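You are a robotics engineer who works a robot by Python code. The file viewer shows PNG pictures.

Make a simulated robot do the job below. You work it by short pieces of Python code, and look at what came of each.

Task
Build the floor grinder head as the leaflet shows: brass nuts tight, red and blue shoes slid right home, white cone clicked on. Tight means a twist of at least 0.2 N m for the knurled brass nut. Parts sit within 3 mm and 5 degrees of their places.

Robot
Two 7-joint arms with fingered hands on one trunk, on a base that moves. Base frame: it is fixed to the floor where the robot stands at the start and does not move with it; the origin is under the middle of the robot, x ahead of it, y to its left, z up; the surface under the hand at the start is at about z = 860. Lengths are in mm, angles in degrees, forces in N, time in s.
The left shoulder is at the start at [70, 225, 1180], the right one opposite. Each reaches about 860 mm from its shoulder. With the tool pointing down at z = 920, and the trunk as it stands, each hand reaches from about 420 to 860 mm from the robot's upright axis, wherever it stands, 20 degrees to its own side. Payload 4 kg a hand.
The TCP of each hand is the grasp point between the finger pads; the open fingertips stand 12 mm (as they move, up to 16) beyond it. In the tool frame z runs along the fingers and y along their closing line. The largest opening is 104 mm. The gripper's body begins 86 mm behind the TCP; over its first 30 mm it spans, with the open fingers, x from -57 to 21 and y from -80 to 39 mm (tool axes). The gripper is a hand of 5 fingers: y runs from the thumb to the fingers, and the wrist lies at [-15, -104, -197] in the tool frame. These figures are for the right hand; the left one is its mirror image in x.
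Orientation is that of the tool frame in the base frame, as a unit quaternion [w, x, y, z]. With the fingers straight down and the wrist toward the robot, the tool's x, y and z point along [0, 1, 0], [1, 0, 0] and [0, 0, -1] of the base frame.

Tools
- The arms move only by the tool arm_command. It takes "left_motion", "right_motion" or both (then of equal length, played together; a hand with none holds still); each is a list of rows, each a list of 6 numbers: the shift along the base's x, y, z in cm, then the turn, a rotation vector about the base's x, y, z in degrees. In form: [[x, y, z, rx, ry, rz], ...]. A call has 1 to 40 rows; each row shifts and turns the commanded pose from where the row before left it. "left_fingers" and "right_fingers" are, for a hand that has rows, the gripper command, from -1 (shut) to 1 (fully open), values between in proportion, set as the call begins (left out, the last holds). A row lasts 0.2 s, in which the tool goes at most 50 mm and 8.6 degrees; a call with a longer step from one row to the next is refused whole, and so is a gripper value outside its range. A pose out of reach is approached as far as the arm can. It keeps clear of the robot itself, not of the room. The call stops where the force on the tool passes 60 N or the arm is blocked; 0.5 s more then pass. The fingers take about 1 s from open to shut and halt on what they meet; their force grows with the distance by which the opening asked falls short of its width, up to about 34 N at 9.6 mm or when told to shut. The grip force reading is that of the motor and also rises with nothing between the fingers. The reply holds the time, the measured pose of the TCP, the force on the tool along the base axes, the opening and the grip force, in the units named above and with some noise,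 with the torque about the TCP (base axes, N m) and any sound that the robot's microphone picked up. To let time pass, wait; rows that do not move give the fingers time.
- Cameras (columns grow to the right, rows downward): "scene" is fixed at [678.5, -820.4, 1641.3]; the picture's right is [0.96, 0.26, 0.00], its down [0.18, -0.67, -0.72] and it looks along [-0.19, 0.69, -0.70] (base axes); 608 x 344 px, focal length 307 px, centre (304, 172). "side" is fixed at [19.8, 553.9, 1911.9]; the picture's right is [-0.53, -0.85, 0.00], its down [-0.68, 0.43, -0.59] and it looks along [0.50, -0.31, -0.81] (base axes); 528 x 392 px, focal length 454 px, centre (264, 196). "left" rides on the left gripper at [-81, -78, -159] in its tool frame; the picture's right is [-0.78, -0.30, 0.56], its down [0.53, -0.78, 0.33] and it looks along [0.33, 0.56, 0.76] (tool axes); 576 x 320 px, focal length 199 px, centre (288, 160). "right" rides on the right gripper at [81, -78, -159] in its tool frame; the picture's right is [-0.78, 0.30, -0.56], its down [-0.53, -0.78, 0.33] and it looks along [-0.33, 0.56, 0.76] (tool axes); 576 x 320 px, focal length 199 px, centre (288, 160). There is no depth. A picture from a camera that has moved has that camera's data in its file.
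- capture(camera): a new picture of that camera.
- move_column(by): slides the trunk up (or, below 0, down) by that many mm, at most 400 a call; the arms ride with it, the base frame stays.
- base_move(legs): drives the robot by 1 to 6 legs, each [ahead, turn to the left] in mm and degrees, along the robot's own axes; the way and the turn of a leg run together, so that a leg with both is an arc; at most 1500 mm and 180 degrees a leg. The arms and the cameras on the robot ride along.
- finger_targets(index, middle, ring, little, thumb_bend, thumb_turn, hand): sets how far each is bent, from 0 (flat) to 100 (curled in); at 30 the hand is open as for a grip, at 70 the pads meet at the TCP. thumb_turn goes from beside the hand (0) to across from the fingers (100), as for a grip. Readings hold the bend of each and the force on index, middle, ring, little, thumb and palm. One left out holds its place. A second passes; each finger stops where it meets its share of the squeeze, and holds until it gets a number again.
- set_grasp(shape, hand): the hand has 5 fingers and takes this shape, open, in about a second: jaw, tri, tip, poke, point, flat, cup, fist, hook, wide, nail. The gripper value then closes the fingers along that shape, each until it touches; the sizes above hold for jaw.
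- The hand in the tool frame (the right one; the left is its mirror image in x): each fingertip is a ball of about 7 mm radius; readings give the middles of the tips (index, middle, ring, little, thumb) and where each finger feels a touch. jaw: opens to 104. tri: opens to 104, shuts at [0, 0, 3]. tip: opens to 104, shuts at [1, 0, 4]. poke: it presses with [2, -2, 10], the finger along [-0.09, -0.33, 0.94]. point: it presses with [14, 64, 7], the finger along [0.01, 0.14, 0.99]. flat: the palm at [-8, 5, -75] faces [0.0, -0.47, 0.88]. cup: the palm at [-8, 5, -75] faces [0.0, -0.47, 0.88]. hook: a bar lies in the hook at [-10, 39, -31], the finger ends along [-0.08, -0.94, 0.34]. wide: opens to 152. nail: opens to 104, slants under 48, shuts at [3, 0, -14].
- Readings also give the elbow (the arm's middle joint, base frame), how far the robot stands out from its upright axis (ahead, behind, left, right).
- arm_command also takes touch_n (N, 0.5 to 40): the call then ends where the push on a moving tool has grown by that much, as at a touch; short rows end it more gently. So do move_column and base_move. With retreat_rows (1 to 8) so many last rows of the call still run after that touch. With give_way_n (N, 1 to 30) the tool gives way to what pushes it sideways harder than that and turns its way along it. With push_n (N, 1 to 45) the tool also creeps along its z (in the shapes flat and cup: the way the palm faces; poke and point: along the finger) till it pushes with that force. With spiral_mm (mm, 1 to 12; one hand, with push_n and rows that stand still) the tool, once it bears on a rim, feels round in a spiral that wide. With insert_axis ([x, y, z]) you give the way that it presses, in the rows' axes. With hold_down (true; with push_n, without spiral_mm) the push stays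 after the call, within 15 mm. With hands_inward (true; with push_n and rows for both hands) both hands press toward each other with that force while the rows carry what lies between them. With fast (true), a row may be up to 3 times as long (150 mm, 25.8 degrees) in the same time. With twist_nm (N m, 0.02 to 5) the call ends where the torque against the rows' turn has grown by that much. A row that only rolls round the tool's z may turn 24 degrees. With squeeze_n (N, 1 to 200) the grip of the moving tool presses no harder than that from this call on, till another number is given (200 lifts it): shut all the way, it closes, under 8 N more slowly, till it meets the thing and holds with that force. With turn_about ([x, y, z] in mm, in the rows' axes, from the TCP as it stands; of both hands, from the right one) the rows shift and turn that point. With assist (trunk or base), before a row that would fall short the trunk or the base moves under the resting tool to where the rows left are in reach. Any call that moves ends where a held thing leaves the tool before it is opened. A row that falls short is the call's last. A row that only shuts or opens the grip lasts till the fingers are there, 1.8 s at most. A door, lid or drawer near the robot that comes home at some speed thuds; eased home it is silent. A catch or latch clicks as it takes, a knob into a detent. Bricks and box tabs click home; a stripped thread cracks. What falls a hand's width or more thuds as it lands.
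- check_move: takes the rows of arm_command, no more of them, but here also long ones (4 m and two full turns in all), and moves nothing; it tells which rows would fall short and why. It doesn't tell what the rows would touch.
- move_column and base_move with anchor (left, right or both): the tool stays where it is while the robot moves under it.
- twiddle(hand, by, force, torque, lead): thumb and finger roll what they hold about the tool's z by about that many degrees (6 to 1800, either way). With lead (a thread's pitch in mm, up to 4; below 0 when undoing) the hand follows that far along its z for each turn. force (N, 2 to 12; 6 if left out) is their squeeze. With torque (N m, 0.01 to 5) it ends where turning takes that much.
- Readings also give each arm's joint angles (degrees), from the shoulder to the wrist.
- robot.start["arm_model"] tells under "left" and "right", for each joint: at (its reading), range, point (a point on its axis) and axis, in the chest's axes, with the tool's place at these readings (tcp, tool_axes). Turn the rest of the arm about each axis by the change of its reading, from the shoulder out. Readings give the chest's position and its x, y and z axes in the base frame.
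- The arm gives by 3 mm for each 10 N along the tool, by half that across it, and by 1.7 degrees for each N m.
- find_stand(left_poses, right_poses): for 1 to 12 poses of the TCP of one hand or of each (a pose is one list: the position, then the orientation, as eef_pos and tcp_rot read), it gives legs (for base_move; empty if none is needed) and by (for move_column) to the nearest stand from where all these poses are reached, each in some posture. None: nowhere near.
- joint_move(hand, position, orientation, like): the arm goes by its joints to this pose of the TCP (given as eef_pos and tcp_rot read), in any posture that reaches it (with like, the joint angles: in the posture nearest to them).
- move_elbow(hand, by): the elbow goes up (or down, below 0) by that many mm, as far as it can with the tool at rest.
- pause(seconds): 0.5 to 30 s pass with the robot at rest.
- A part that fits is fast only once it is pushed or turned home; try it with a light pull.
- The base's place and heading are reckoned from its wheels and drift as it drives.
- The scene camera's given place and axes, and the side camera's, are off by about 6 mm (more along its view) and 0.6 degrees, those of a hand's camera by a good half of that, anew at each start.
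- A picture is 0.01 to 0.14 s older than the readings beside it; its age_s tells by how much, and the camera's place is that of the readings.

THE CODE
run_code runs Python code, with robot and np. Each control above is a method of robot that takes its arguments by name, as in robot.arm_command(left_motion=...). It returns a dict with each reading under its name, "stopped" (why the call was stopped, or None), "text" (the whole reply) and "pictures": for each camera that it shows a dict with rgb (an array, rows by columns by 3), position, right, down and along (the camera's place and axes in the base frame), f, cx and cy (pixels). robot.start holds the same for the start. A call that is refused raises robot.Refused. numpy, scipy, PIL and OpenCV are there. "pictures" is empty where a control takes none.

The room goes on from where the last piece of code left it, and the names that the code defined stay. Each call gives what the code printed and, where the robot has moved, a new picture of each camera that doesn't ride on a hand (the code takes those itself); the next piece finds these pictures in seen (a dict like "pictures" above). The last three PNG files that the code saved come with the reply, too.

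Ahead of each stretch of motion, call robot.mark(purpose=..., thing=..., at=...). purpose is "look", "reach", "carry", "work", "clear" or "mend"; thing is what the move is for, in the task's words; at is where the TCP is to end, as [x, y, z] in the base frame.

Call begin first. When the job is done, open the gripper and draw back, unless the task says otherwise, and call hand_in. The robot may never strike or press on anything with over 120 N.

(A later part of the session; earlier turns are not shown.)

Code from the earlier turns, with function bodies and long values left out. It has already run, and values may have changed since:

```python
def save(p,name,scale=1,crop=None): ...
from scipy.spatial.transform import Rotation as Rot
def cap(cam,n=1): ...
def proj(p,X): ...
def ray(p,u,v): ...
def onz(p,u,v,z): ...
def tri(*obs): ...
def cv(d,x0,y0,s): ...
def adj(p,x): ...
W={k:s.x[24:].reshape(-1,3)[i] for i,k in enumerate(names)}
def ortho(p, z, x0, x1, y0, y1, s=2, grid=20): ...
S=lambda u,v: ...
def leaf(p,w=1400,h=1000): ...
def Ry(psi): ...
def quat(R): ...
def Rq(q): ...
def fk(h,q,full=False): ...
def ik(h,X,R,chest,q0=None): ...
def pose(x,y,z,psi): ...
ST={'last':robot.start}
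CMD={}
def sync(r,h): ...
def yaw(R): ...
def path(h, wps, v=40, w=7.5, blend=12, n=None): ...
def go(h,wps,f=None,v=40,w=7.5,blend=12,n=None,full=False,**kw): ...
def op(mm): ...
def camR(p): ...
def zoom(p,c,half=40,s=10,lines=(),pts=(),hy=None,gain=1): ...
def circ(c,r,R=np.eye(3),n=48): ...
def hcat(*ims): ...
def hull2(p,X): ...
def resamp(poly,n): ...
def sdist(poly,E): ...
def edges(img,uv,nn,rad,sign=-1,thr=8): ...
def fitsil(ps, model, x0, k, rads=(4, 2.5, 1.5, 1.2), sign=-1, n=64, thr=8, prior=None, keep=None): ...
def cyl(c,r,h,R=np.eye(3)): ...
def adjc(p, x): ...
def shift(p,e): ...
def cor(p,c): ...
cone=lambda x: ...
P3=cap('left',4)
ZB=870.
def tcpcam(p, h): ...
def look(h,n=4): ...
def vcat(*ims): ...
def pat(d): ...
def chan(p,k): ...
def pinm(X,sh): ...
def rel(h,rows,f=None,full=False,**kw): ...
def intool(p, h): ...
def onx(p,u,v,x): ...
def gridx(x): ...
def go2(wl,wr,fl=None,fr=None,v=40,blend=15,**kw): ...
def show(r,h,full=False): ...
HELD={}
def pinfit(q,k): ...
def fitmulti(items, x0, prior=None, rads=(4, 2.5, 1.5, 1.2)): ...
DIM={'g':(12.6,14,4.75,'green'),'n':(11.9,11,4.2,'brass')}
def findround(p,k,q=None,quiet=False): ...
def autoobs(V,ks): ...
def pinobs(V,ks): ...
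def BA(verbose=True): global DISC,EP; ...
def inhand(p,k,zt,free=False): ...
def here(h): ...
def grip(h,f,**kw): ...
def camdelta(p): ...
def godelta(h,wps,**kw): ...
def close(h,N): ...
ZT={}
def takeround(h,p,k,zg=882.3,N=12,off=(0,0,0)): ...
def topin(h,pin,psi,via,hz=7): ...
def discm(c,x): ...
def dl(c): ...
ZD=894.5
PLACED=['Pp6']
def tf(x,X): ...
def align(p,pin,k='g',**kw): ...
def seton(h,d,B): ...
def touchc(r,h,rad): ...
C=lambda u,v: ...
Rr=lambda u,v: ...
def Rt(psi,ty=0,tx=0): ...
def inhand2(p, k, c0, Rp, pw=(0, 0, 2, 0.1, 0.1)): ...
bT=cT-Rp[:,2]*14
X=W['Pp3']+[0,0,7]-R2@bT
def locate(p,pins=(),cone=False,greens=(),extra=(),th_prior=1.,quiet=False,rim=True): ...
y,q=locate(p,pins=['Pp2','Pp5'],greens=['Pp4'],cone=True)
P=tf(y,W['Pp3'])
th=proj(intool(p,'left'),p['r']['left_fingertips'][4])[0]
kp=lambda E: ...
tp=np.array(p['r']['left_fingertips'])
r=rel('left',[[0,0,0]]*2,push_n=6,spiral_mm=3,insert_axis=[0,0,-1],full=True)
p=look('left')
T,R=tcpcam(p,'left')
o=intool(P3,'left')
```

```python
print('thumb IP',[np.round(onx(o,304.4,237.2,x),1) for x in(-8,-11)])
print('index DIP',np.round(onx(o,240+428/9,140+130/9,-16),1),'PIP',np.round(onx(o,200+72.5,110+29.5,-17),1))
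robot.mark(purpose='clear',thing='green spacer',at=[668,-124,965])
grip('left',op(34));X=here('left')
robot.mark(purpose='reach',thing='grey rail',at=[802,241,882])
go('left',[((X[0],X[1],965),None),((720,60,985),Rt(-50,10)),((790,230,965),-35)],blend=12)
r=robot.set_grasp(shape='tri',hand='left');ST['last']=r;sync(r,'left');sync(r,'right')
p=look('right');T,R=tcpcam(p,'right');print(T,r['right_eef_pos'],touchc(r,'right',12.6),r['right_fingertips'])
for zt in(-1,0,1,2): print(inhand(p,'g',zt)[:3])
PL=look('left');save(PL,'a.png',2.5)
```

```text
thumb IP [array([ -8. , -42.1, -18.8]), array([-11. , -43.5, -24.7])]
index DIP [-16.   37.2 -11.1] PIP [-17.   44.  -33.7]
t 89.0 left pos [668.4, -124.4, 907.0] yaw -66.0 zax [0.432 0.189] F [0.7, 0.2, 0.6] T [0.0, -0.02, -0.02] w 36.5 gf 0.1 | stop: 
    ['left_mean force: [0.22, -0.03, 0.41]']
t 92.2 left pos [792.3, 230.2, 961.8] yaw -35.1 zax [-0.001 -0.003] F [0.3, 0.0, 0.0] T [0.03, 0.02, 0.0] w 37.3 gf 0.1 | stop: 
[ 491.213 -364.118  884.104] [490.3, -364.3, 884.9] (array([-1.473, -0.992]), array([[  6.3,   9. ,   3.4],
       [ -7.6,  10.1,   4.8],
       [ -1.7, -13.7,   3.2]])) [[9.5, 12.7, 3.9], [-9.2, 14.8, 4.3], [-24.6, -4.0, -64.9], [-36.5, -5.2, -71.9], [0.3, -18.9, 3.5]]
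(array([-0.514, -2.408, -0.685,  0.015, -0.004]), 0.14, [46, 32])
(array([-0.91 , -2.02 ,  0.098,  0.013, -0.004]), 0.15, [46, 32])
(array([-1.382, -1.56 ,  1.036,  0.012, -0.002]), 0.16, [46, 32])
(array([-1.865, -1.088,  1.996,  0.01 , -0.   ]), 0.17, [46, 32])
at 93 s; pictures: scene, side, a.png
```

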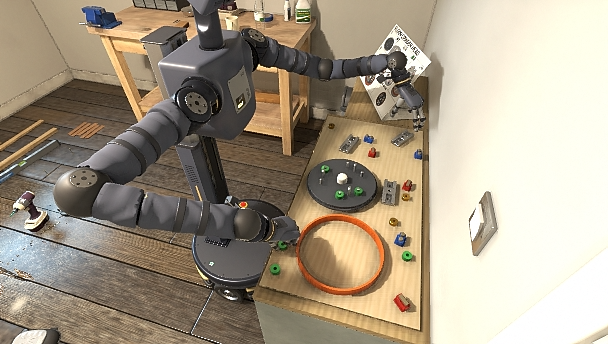

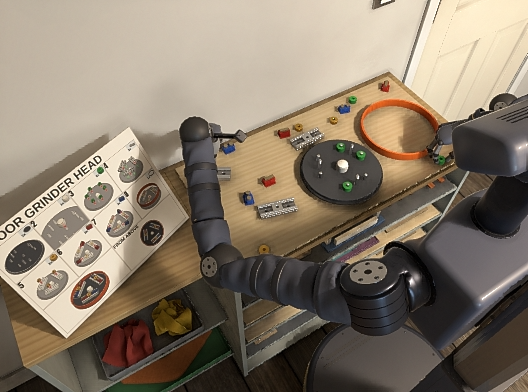

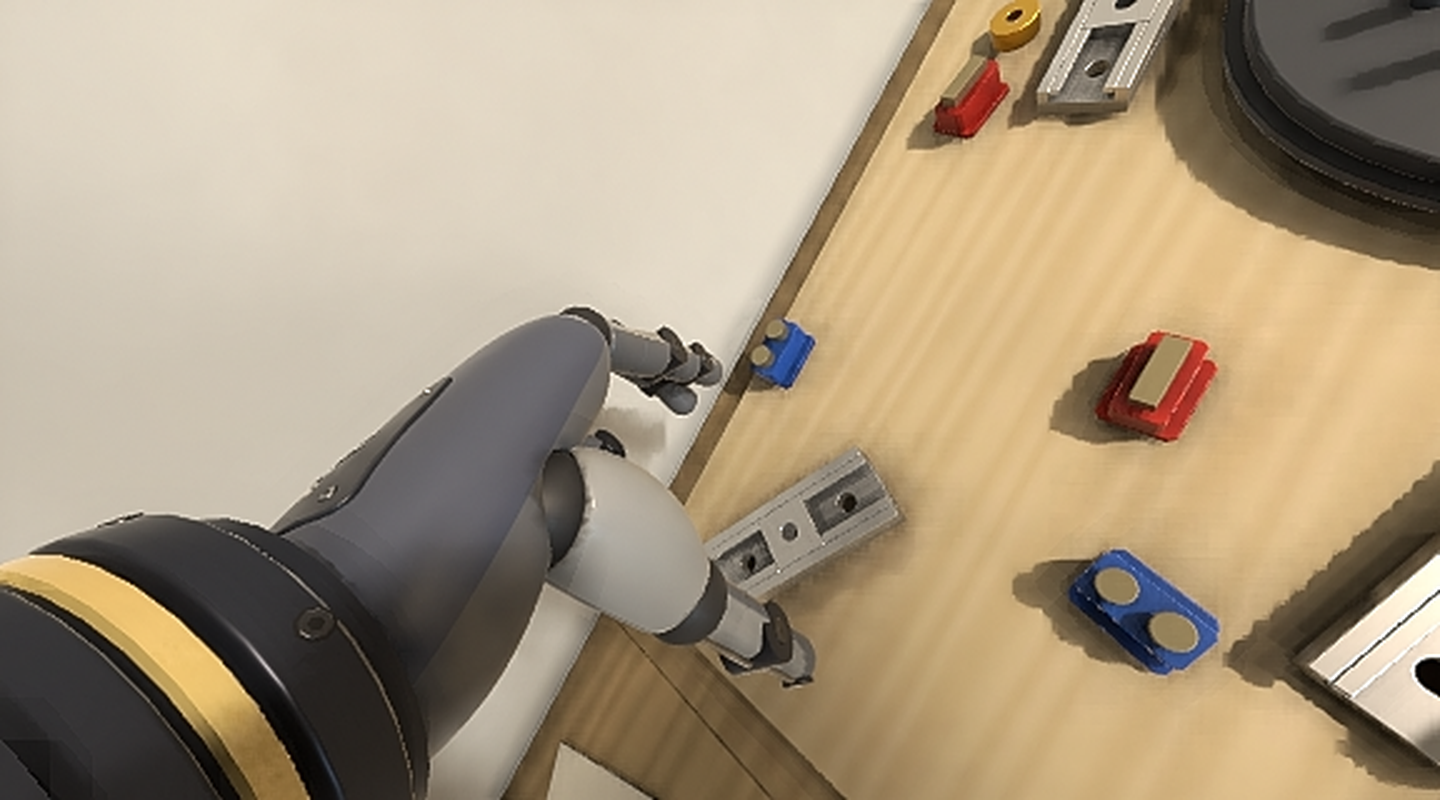

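```python
ZT['right']=1.2;HELD['right']=inhand(p,'g',1.2)[0]
PB=topin('right','Pp1',55,[((505,-330,965),None)])
show(ST['last'],'right',True);save(PB,'a.png',2.5)
```

```text
t 96.1 right pos [617.3, -7.4, 937.6] yaw 54.8 zax [-0.002  0.001] F [0.1, 0.2, 0.0] T [0.01, -0.03, 0.0] w 16.4 gf 8.5 | stop: 
t 96.1 right pos [617.3, -7.4, 937.6] yaw 54.8 zax [-0.002  0.001] F [0.1, 0.2, 0.0] T [0.01, -0.03, 0.0] w 16.4 gf 8.5 | stop: 
    ['right_touch: [[8.0, 8.2, 3.6], [-7.5, 9.9, 4.5], -, -, [-2.3, -12.9, 3.1]]']
    tips [[9.6, 13.2, 3.7], [-9.2, 14.8, 4.3], [-24.6, -4.0, -64.9], [-36.5, -5.2, -71.9], [0.2, -18.1, 2.7]] ff [3.8, 4.3, 0.1, 0.0, 7.8, 0.0] 
    q [61.1, 30.2, -63.5, 109.1, 59.8, -71.6, 15.2] elbow [448.6, -376.9, 1046.0]
at 96 s; pictures: scene, side, a.png
```

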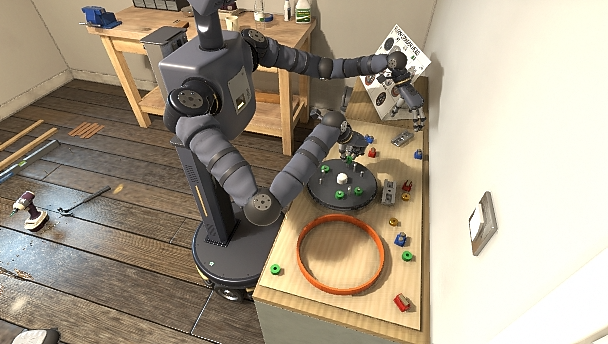

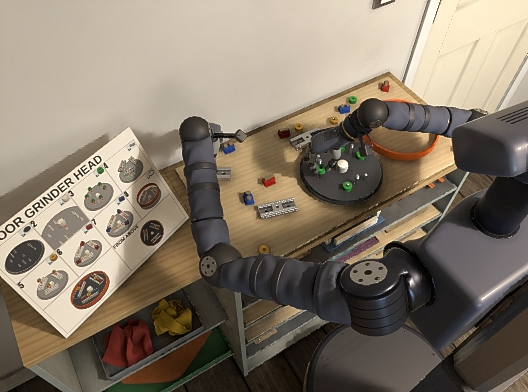

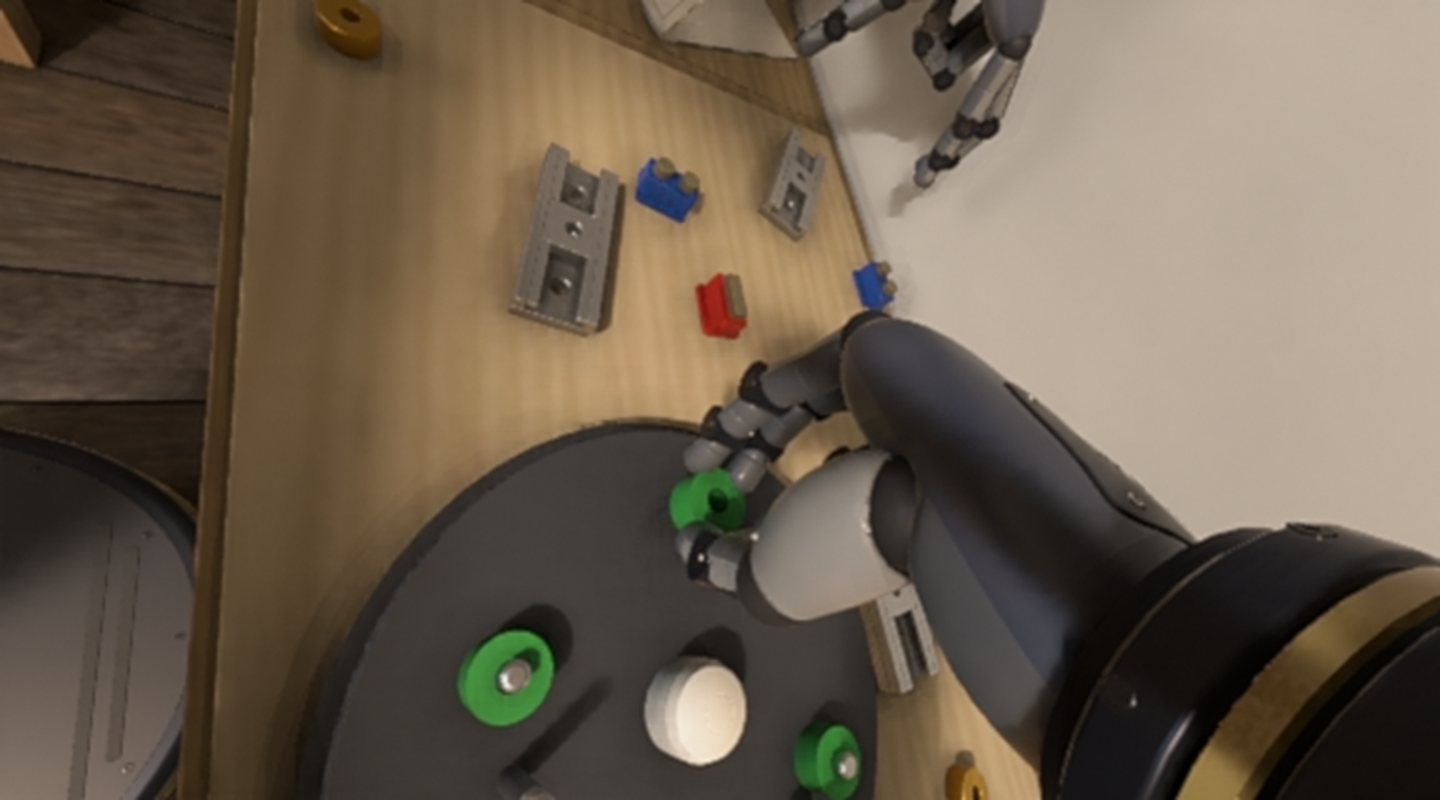

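```python
d,B=align(PB,'Pp1',greens=['Pp6','Pp3'],cone=True,th_prior=.3)
print(touchc(PB['r'],'right',12.6)[0],camdelta(PB))
```

```text
held [-1.349 -1.355  1.202  0.016  0.001] 0.29 [45, 32] tilt [4.929 1.129]
locate [ 1.29   0.049 -0.779  0.051 -0.1    0.359] 0.29 [39, 32, 27, 30]
bottom [618.304  -8.313 922.386] delta to pin top [-0.718 -0.138 -7.727]
[-0.806 -0.61 ] [-0.672 -0.951  0.009]
at 96 s; pictures: a.png
```

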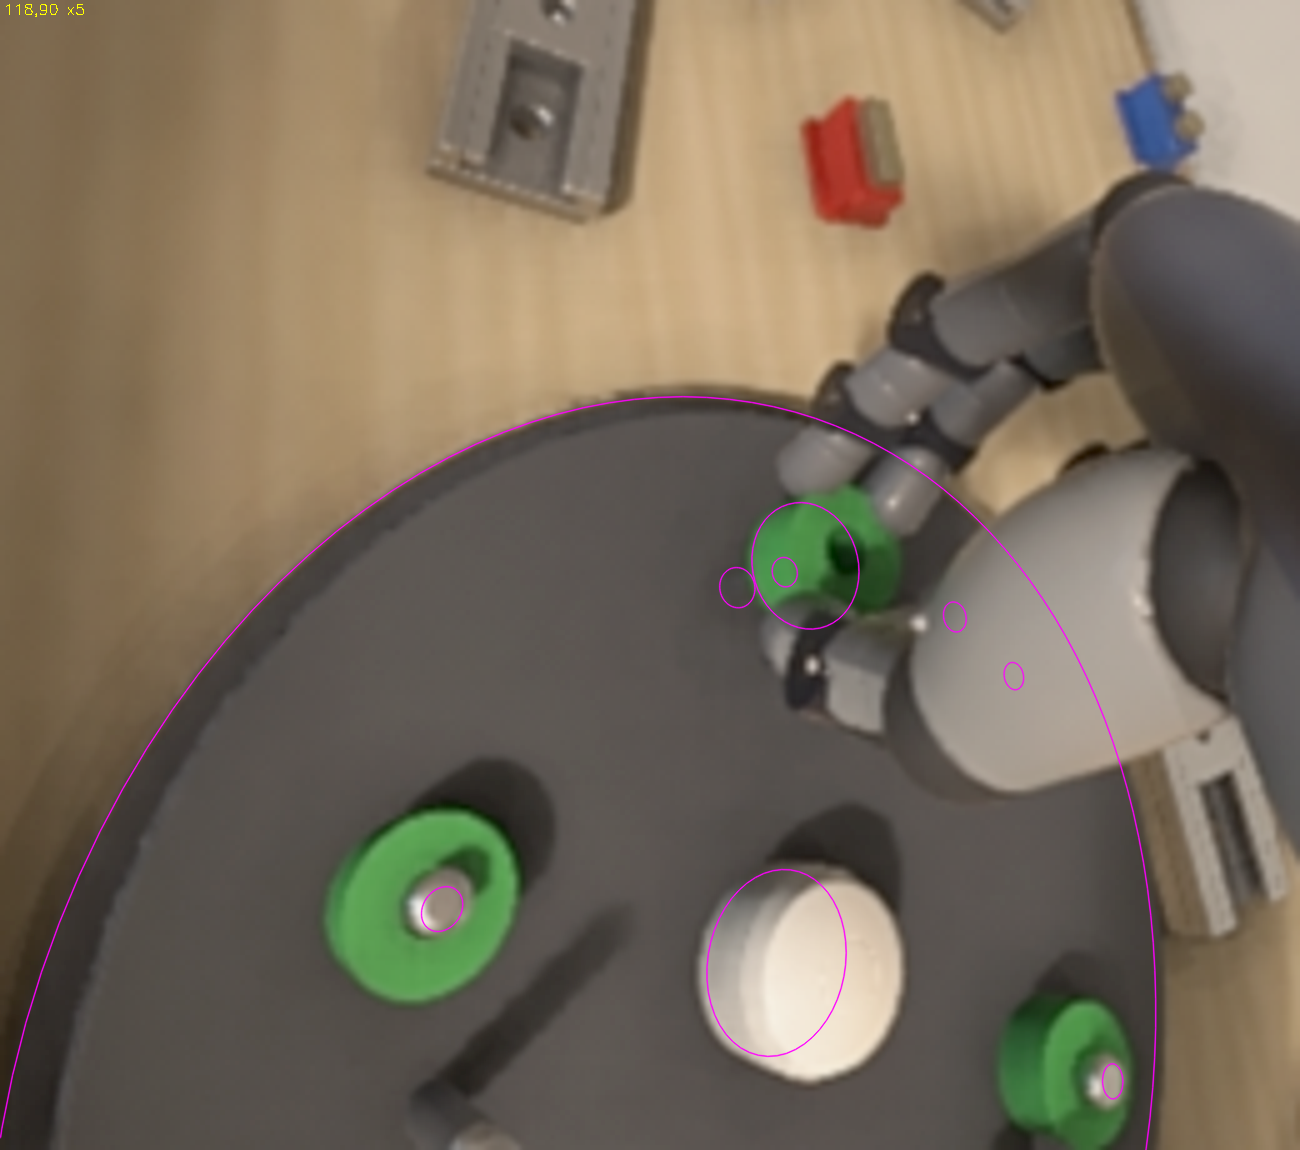

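```python
def seton(h,d,B,tn=8):
    n=int((B[2]-ZD+4.5-2)/3+.5)
    r=rel(h,[[d[0],d[1],-2]]+[[0,0,-3]]*n,touch_n=tn);p=look(h);T,R=tcpcam(p,h)
    zb=(T[2]+r[h+'_eef_pos'][2])/2-ZT[h]-14;print('bottom z',zb);save(zoom(p,(288+(15 if h=='left' else -15),195),45,7),'b.png');return zb
zb=seton('right',[-.8,.1],B)
```

```text
t 99.4 right pos [613.9, -6.8, 910.6] yaw 54.7 zax [0.006 0.006] F [-0.7, 0.7, 1.6] T [0.01, -0.01, 0.01] w 16.3 gf 11.9 | stop: stopped in row 11 (right hand): the force on the tool changed by as much as was asked; the commanded pose now 
bottom z 895.6219601562073
at 99 s; pictures: scene, side, b.png
```

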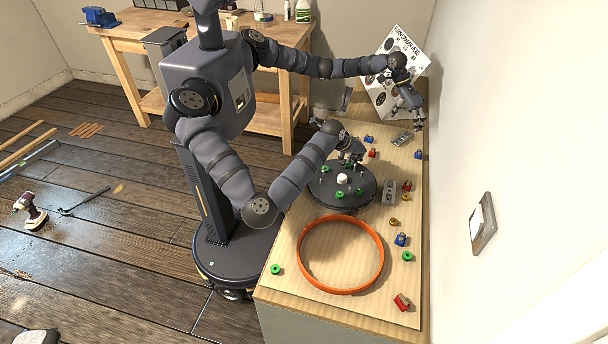

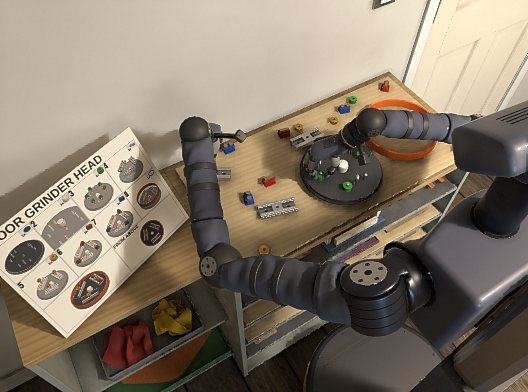

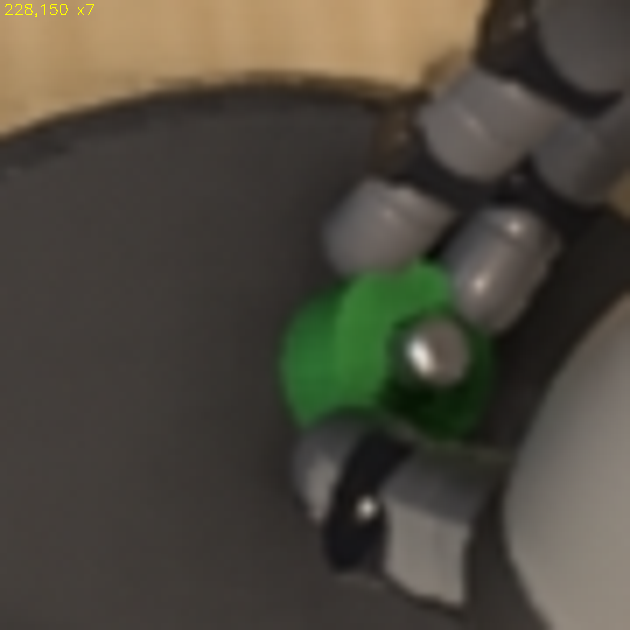

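```python
PLACED.append('Pp1')
def nextround(h,k,psi,via,thing,o=35):
    X=here(h);robot.mark(purpose='reach',thing=thing,at=[float(W[k][0]),float(W[k][1]),882])
    go(h,[((X[0],X[1],962),None)]+via+[((*W[k][:2],945),psi),((*W[k][:2],915),None)],blend=8,f=op(o))
    return look(h)
robot.mark(purpose='clear',thing='green spacer',at=[614,-7,962])
grip('right',op(35))
PB=nextround('right','gF',20,[((520,-380,962),None)],'green spacer')
print(camdelta(PB));findround(PB,'gF');save(PB,'a.png',2)
```

```text
t 100.9 right pos [614.6, -7.8, 908.5] yaw 54.7 zax [0.004 0.005] F [0.5, 0.7, 1.0] T [-0.02, -0.02, -0.02] w 35.9 gf 0.0 | stop: 
    ['right_mean force: [-0.13, 0.03, 1.02]']
t 105.0 right pos [495.7, -441.0, 916.4] yaw 20.5 zax [ 0.003 -0.002] F [0.2, 0.1, 0.3] T [0.01, -0.02, 0.07] w 36.2 gf 0.0 | stop: 
[-1.253 -0.579  0.741]
gF [ 495.16 -442.09   12.55] 0.16 [64]
at 105 s; pictures: scene, side, a.png
```

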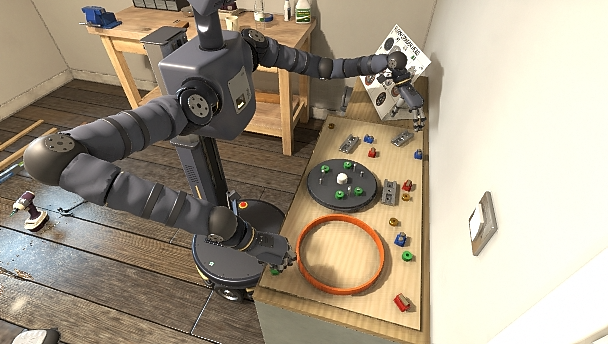

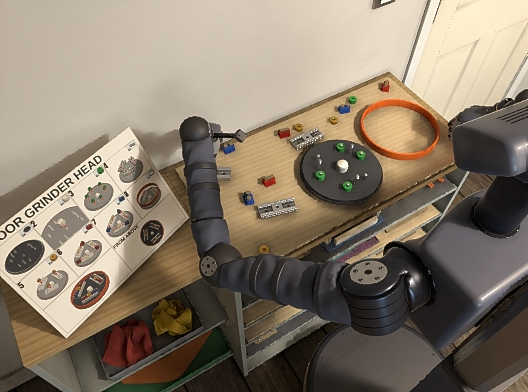

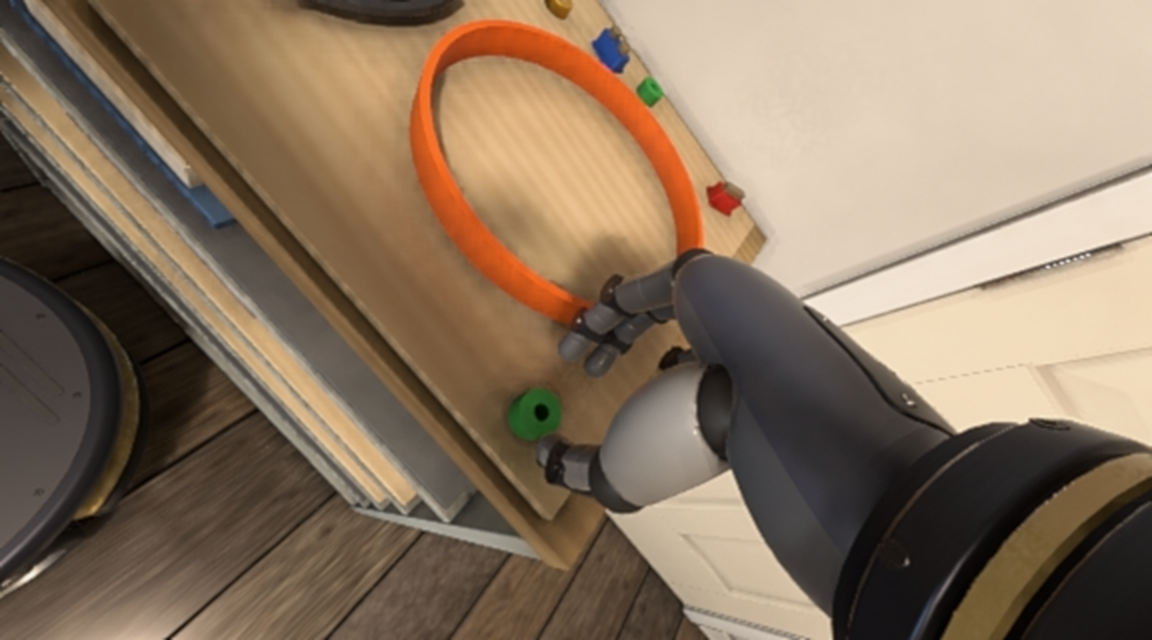

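```python
def refine(p,k,z0,rs):
    h=p['h'];cs=[touchc(r,h,DIM[k][0]) for r in rs];cs=[c[0] for c in cs if c is not None and len(c[1])==3]
    a=inhand(p,k,z0)[0][:3];o=intool(p,h);d=a-o['position'];d=d[:2]/d[2]
    if not cs: return z0
    c=np.mean(cs,0);s=.8 if len(cs)==1 else .6
    dz=(d@(c-a[:2])/s**2+(z0-a[2])/1.2**2)/(d@d/s**2+1/1.2**2);print('touch centre',c,'cam',a,'-> zt',a[2]+dz);return a[2]+dz
def takeround(h,p,k,zg=882.5,N=12):
    g,e,n=findround(p,k);T,R=tcpcam(p,h);d=np.r_[g,zg]-T;d[2]-=camdelta(p)[2]/2
    godelta(h,[((d[0],d[1],d[2]*.4),None),(d,None)],v=14,blend=3)
    r=close(h,N);p=look(h);T,R=tcpcam(p,h);ZT[h]=Z0[h]=(T[2]+r[h+'_eef_pos'][2])/2-ZB-DIM[k[0]][1]
    x,e,n,o=inhand(p,k[0],ZT[h]);HELD[h]=x;print('T',T,'held',x,e,n);return p
Z0={}
pg=takeround('right',PB,'gF')
PB=topin('right','Pp5',20,[((500,-400,965),None)])
ZT['right']=refine(PB,'g',Z0['right'],[pg['r'],PB['r']]);save(PB,'c.png',2)
d,B=align(PB,'Pp5',greens=['Pp6','Pp1'],pins=[],th_prior=.5)
```

```text
gF [ 495.16 -442.09   12.55] 0.16 [64]
t 106.2 right pos [496.2, -442.4, 883.3] yaw 20.5 zax [ 0.001 -0.006] F [0.1, 0.7, 0.0] T [0.01, 0.01, 0.06] w 36.2 gf 0.1 | stop: 
t 107.7 right pos [496.2, -442.2, 883.6] yaw 20.5 zax [ 0.002 -0.004] F [-0.4, -0.5, -0.3] T [-0.03, -0.01, 0.0] w 19.2 gf 11.7 | stop: 
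    ['right_mean force: [0.03, 0.04, 0.29]', 'right_touch: [[5.4, 10.7, 3.9], [-7.1, 11.1, 2.4], -, -, [-2.3, -12.9, 2.2]]']
    tips [[8.2, 14.2, 3.9], [-9.0, 15.6, 2.4], [-24.8, -7.0, -60.5], [-36.0, -8.0, -65.6], [0.1, -18.0, 2.0]] ff [5.5, 5.2, 0.0, 0.0, 9.5, 0.1] 
    q [30.4, 107.6, -63.6, 119.4, 95.4, -18.2, -10.0] elbow [152.1, -542.8, 1259.6]
T [ 495.332 -441.195  884.544] held [-1.813 -0.245  0.402  0.019  0.004] 0.27 [46, 32]
t 110.5 right pos [540.7, -110.2, 936.0] yaw 19.8 zax [-0.009  0.001] F [-0.5, -0.8, 0.0] T [0.03, -0.01, -0.01] w 17.0 gf 12.8 | stop: 
touch centre [-0.76  -0.091] cam [-1.863 -0.551  0.032] -> zt -0.43127190931017434
held [-1.616 -0.787 -0.451  0.007 -0.   ] 0.18 [41, 32] tilt [2.152 0.435]
locate [ 0.274  0.703 -1.617 -0.009 -0.011  0.478] 0.22 [65, 32, 32]
bottom [ 541.83  -111.076  921.603] delta to pin top [ 3.148 -1.85  -7.865]
at 111 s; pictures: scene, side, c.png, a.png
```

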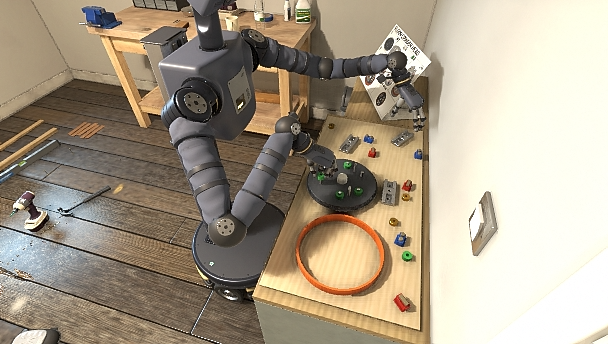

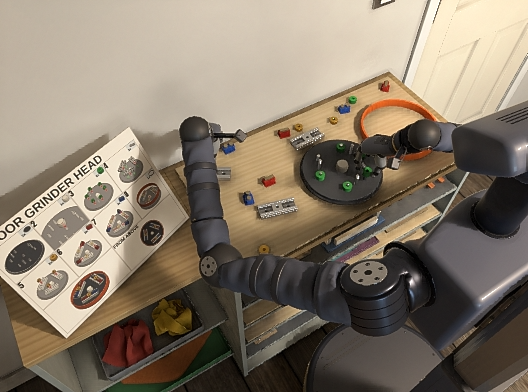

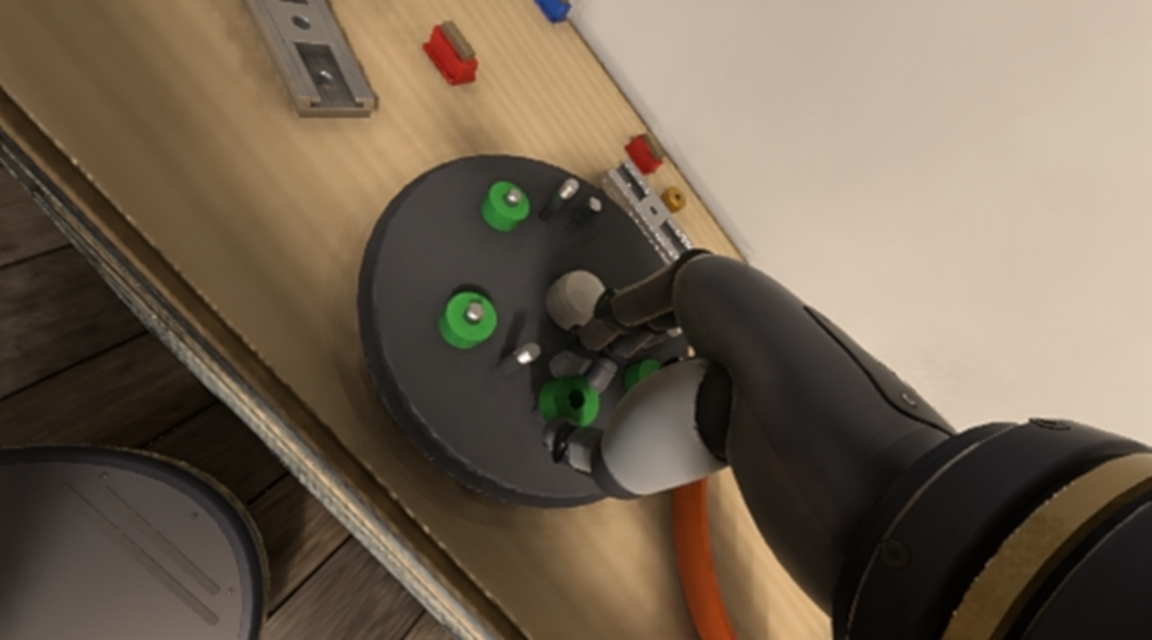

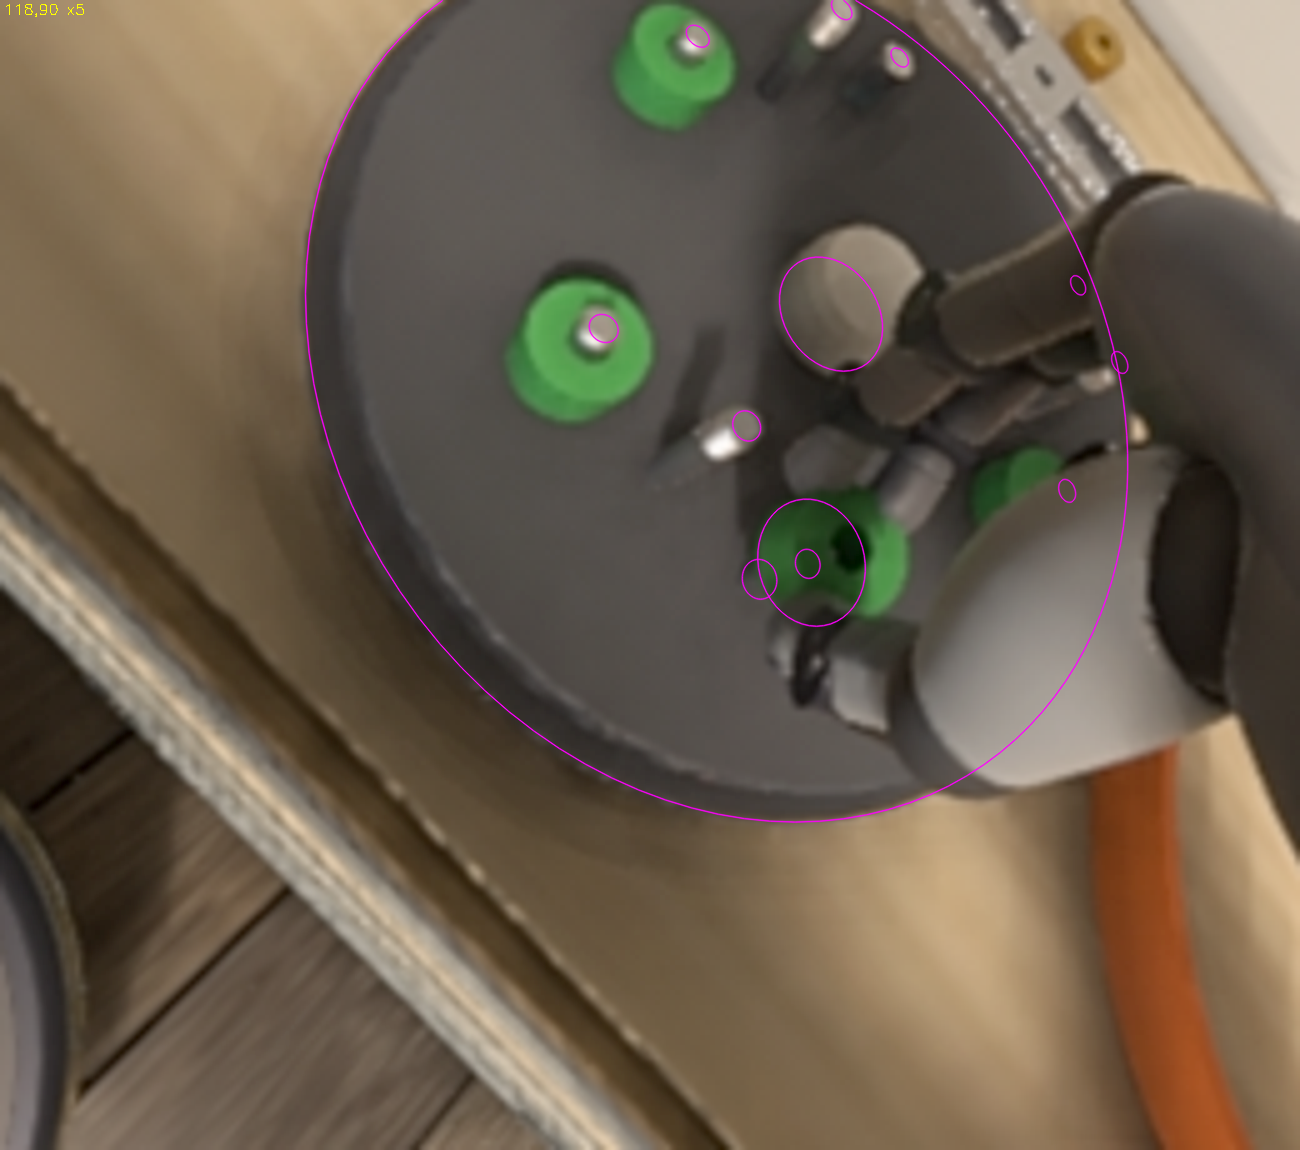

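```python
print(ST['last']['right_joint angles'],CMD['right'][0])
r=rel('right',[[d[0],d[1],-3]])
PB=look('right');d,B=align(PB,'Pp5',greens=['Pp6','Pp1'],pins=[],th_prior=.5)
if np.linalg.norm(d[:2])<2.5: zb=seton('right',d,B)
```

```text
[44.1, 42.0, -51.3, 136.5, 38.6, -93.5, 50.7] [ 544.051 -111.291  936.765]
t 111.0 right pos [544.6, -112.5, 932.8] yaw 20.0 zax [-0.009  0.001] F [0.5, 0.0, 0.1] T [0.03, -0.02, 0.0] w 17.1 gf 11.8 | stop: 
held [-1.565 -0.899 -0.465  0.007  0.003] 0.24 [43, 32] tilt [2.235 1.145]
locate [ 2.298 -0.375 -0.373  0.018  0.042  0.46 ] 0.19 [67, 32, 32]
bottom [ 546.602 -112.95   920.653] delta to pin top [ 0.398 -1.037 -5.624]
t 112.5 right pos [545.8, -114.1, 928.2] yaw 19.8 zax [0.001 0.004] F [0.4, -0.7, 2.7] T [-0.03, -0.02, 0.01] w 17.1 gf 11.8 | stop: stopped in row 5 (right hand): the force on the tool changed by as much as was asked; the commanded pose now l
bottom z 915.8743856871259
at 112 s; pictures: scene, side, a.png, b.png
```

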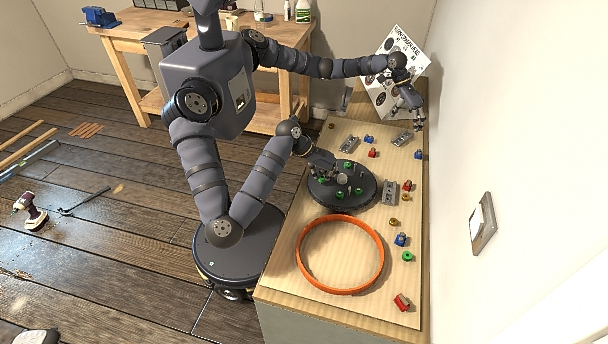

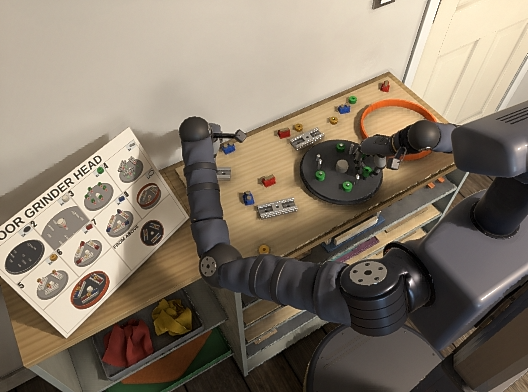

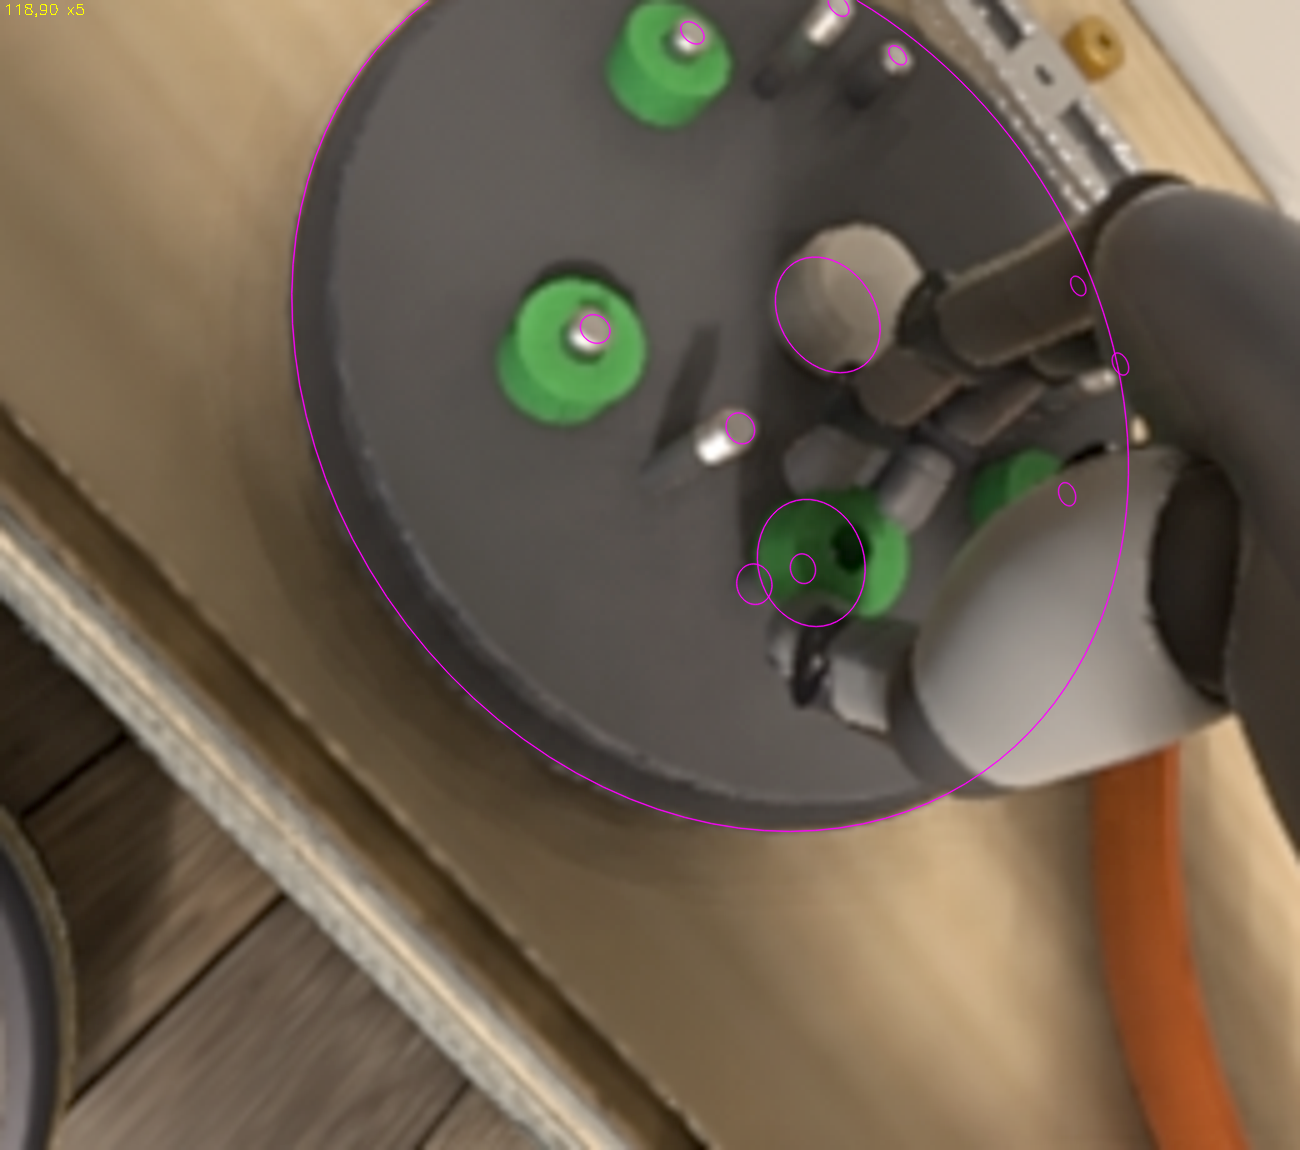

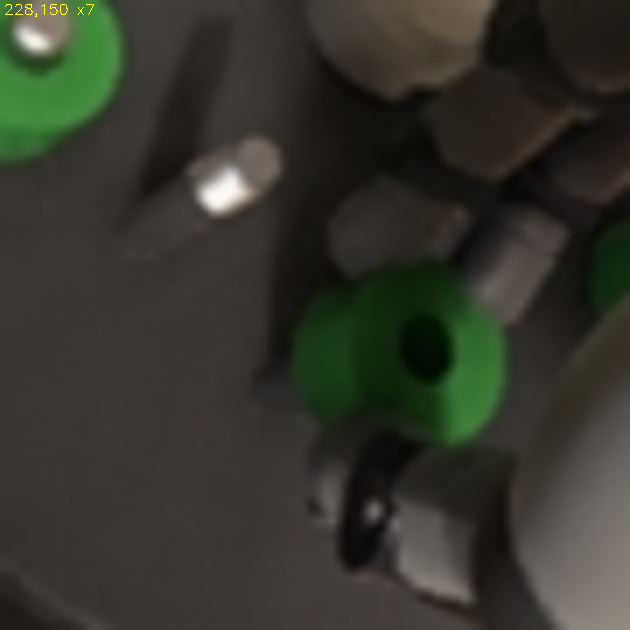

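```python
PB=look('right');d,B=align(PB,'Pp5',greens=['Pp6','Pp1'],pins=[],th_prior=.5)
print(touchc(PB['r'],'right',12.6)[0])
```

```text
held [-2.264 -0.701 -0.468  0.009  0.004] 0.29 [43, 32] tilt [2.937 1.022]
locate [-1.092  0.276  0.525  0.023  0.091  0.37 ] 0.21 [68, 32, 32]
bottom [ 545.646 -115.439  917.144] delta to pin top [-2.077  2.205 -1.163]
[-2.226  0.139]
at 112 s; pictures: a.png
```

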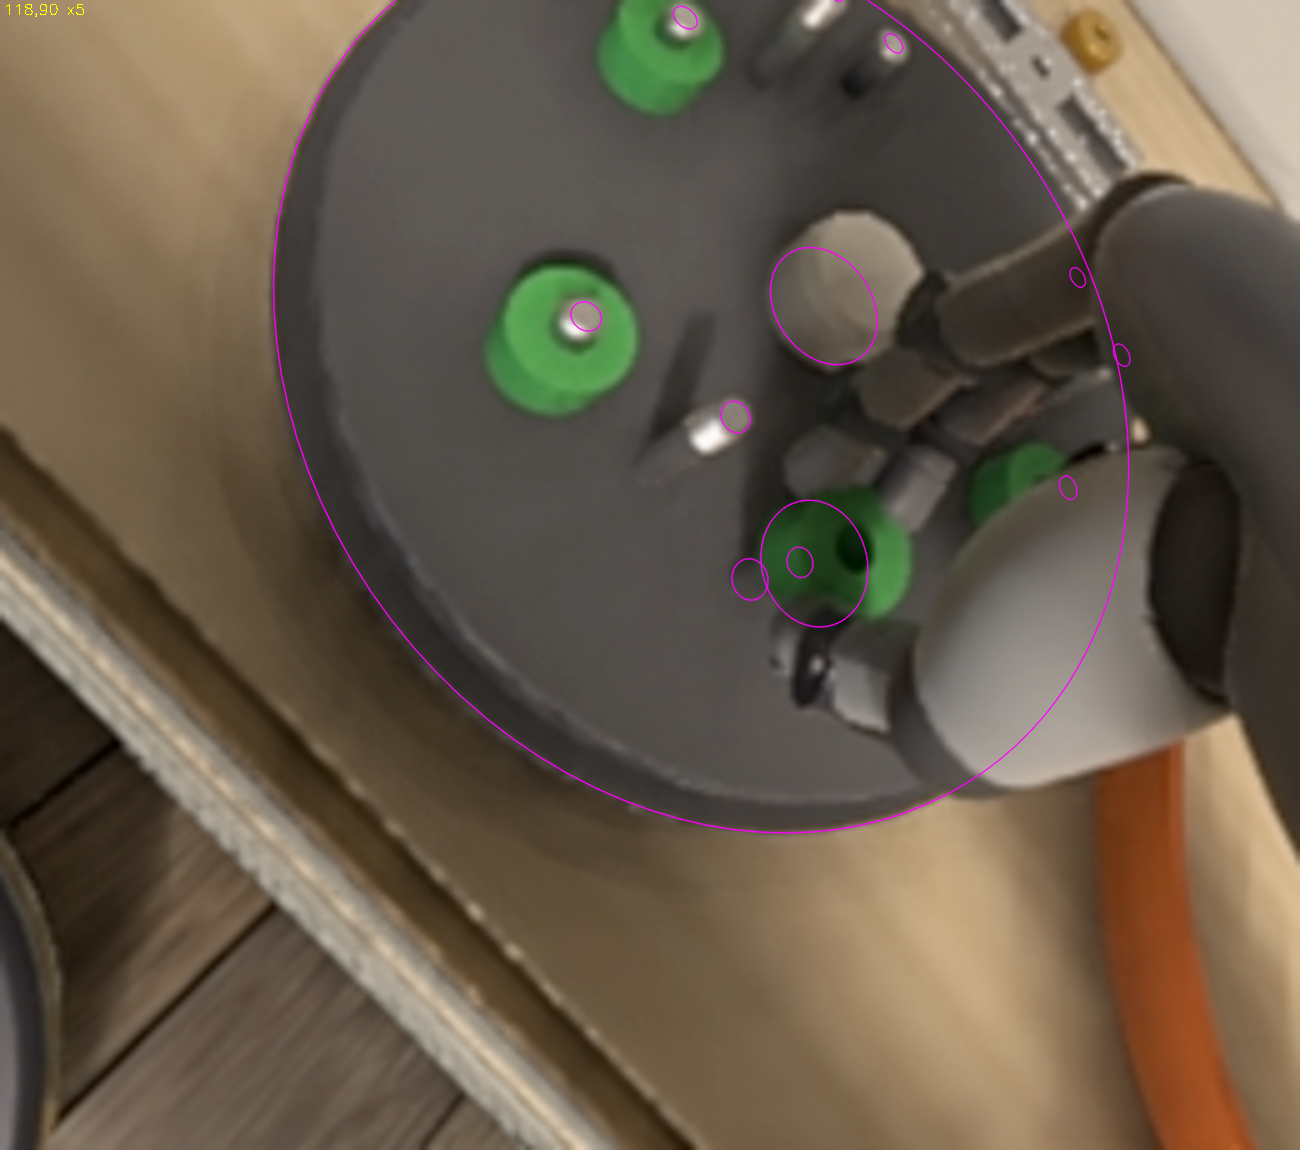

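```python
r=rel('right',[[-1.2,1.2,1.],[-1.1,1.1,0]])
PB=look('right');d,B=align(PB,'Pp5',greens=['Pp6','Pp1'],pins=[],th_prior=.5)
```

```text
t 113.3 right pos [543.5, -111.0, 930.3] yaw 19.8 zax [-0.009  0.004] F [0.2, 0.5, -0.1] T [0.0, -0.03, 0.01] w 17.1 gf 12.0 | stop: 
held [-2.163 -0.897 -0.477  0.011  0.   ] 0.26 [45, 32] tilt [3.566 0.162]
locate [-0.559 -0.124 -0.117 -0.033  0.09   0.435] 0.2 [63, 32, 32]
bottom [ 542.555 -113.225  917.194] delta to pin top [ 1.584 -0.474 -1.825]
at 113 s; pictures: scene, side, a.png
```

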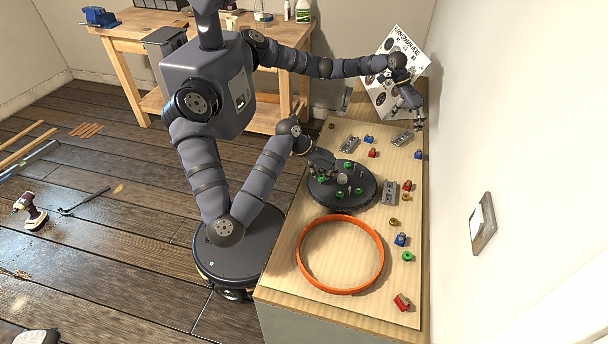

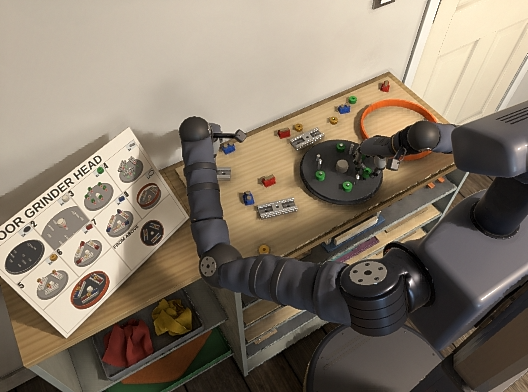

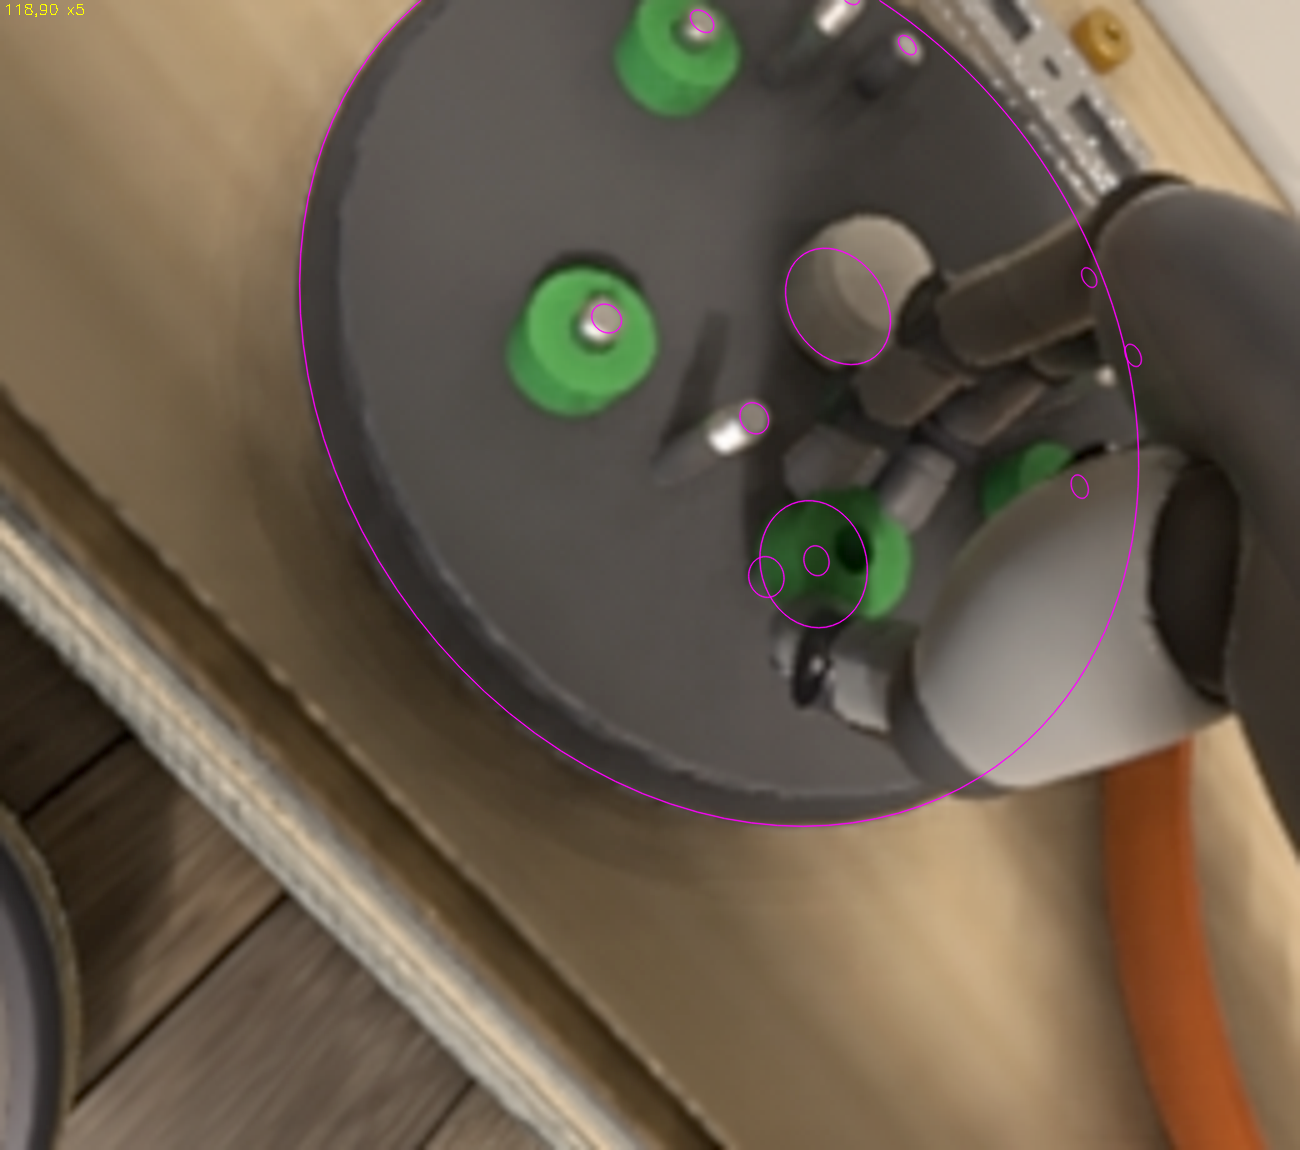

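```python
zb=seton('right',[.7,0],B)
```

```text
t 115.4 right pos [544.5, -112.2, 907.6] yaw 19.6 zax [-0.     0.003] F [-1.1, 1.3, 6.9] T [-0.01, -0.05, -0.01] w 17.8 gf 12.2 | stop: 
bottom z 893.6851424317783
at 115 s; pictures: scene, side, b.png
```

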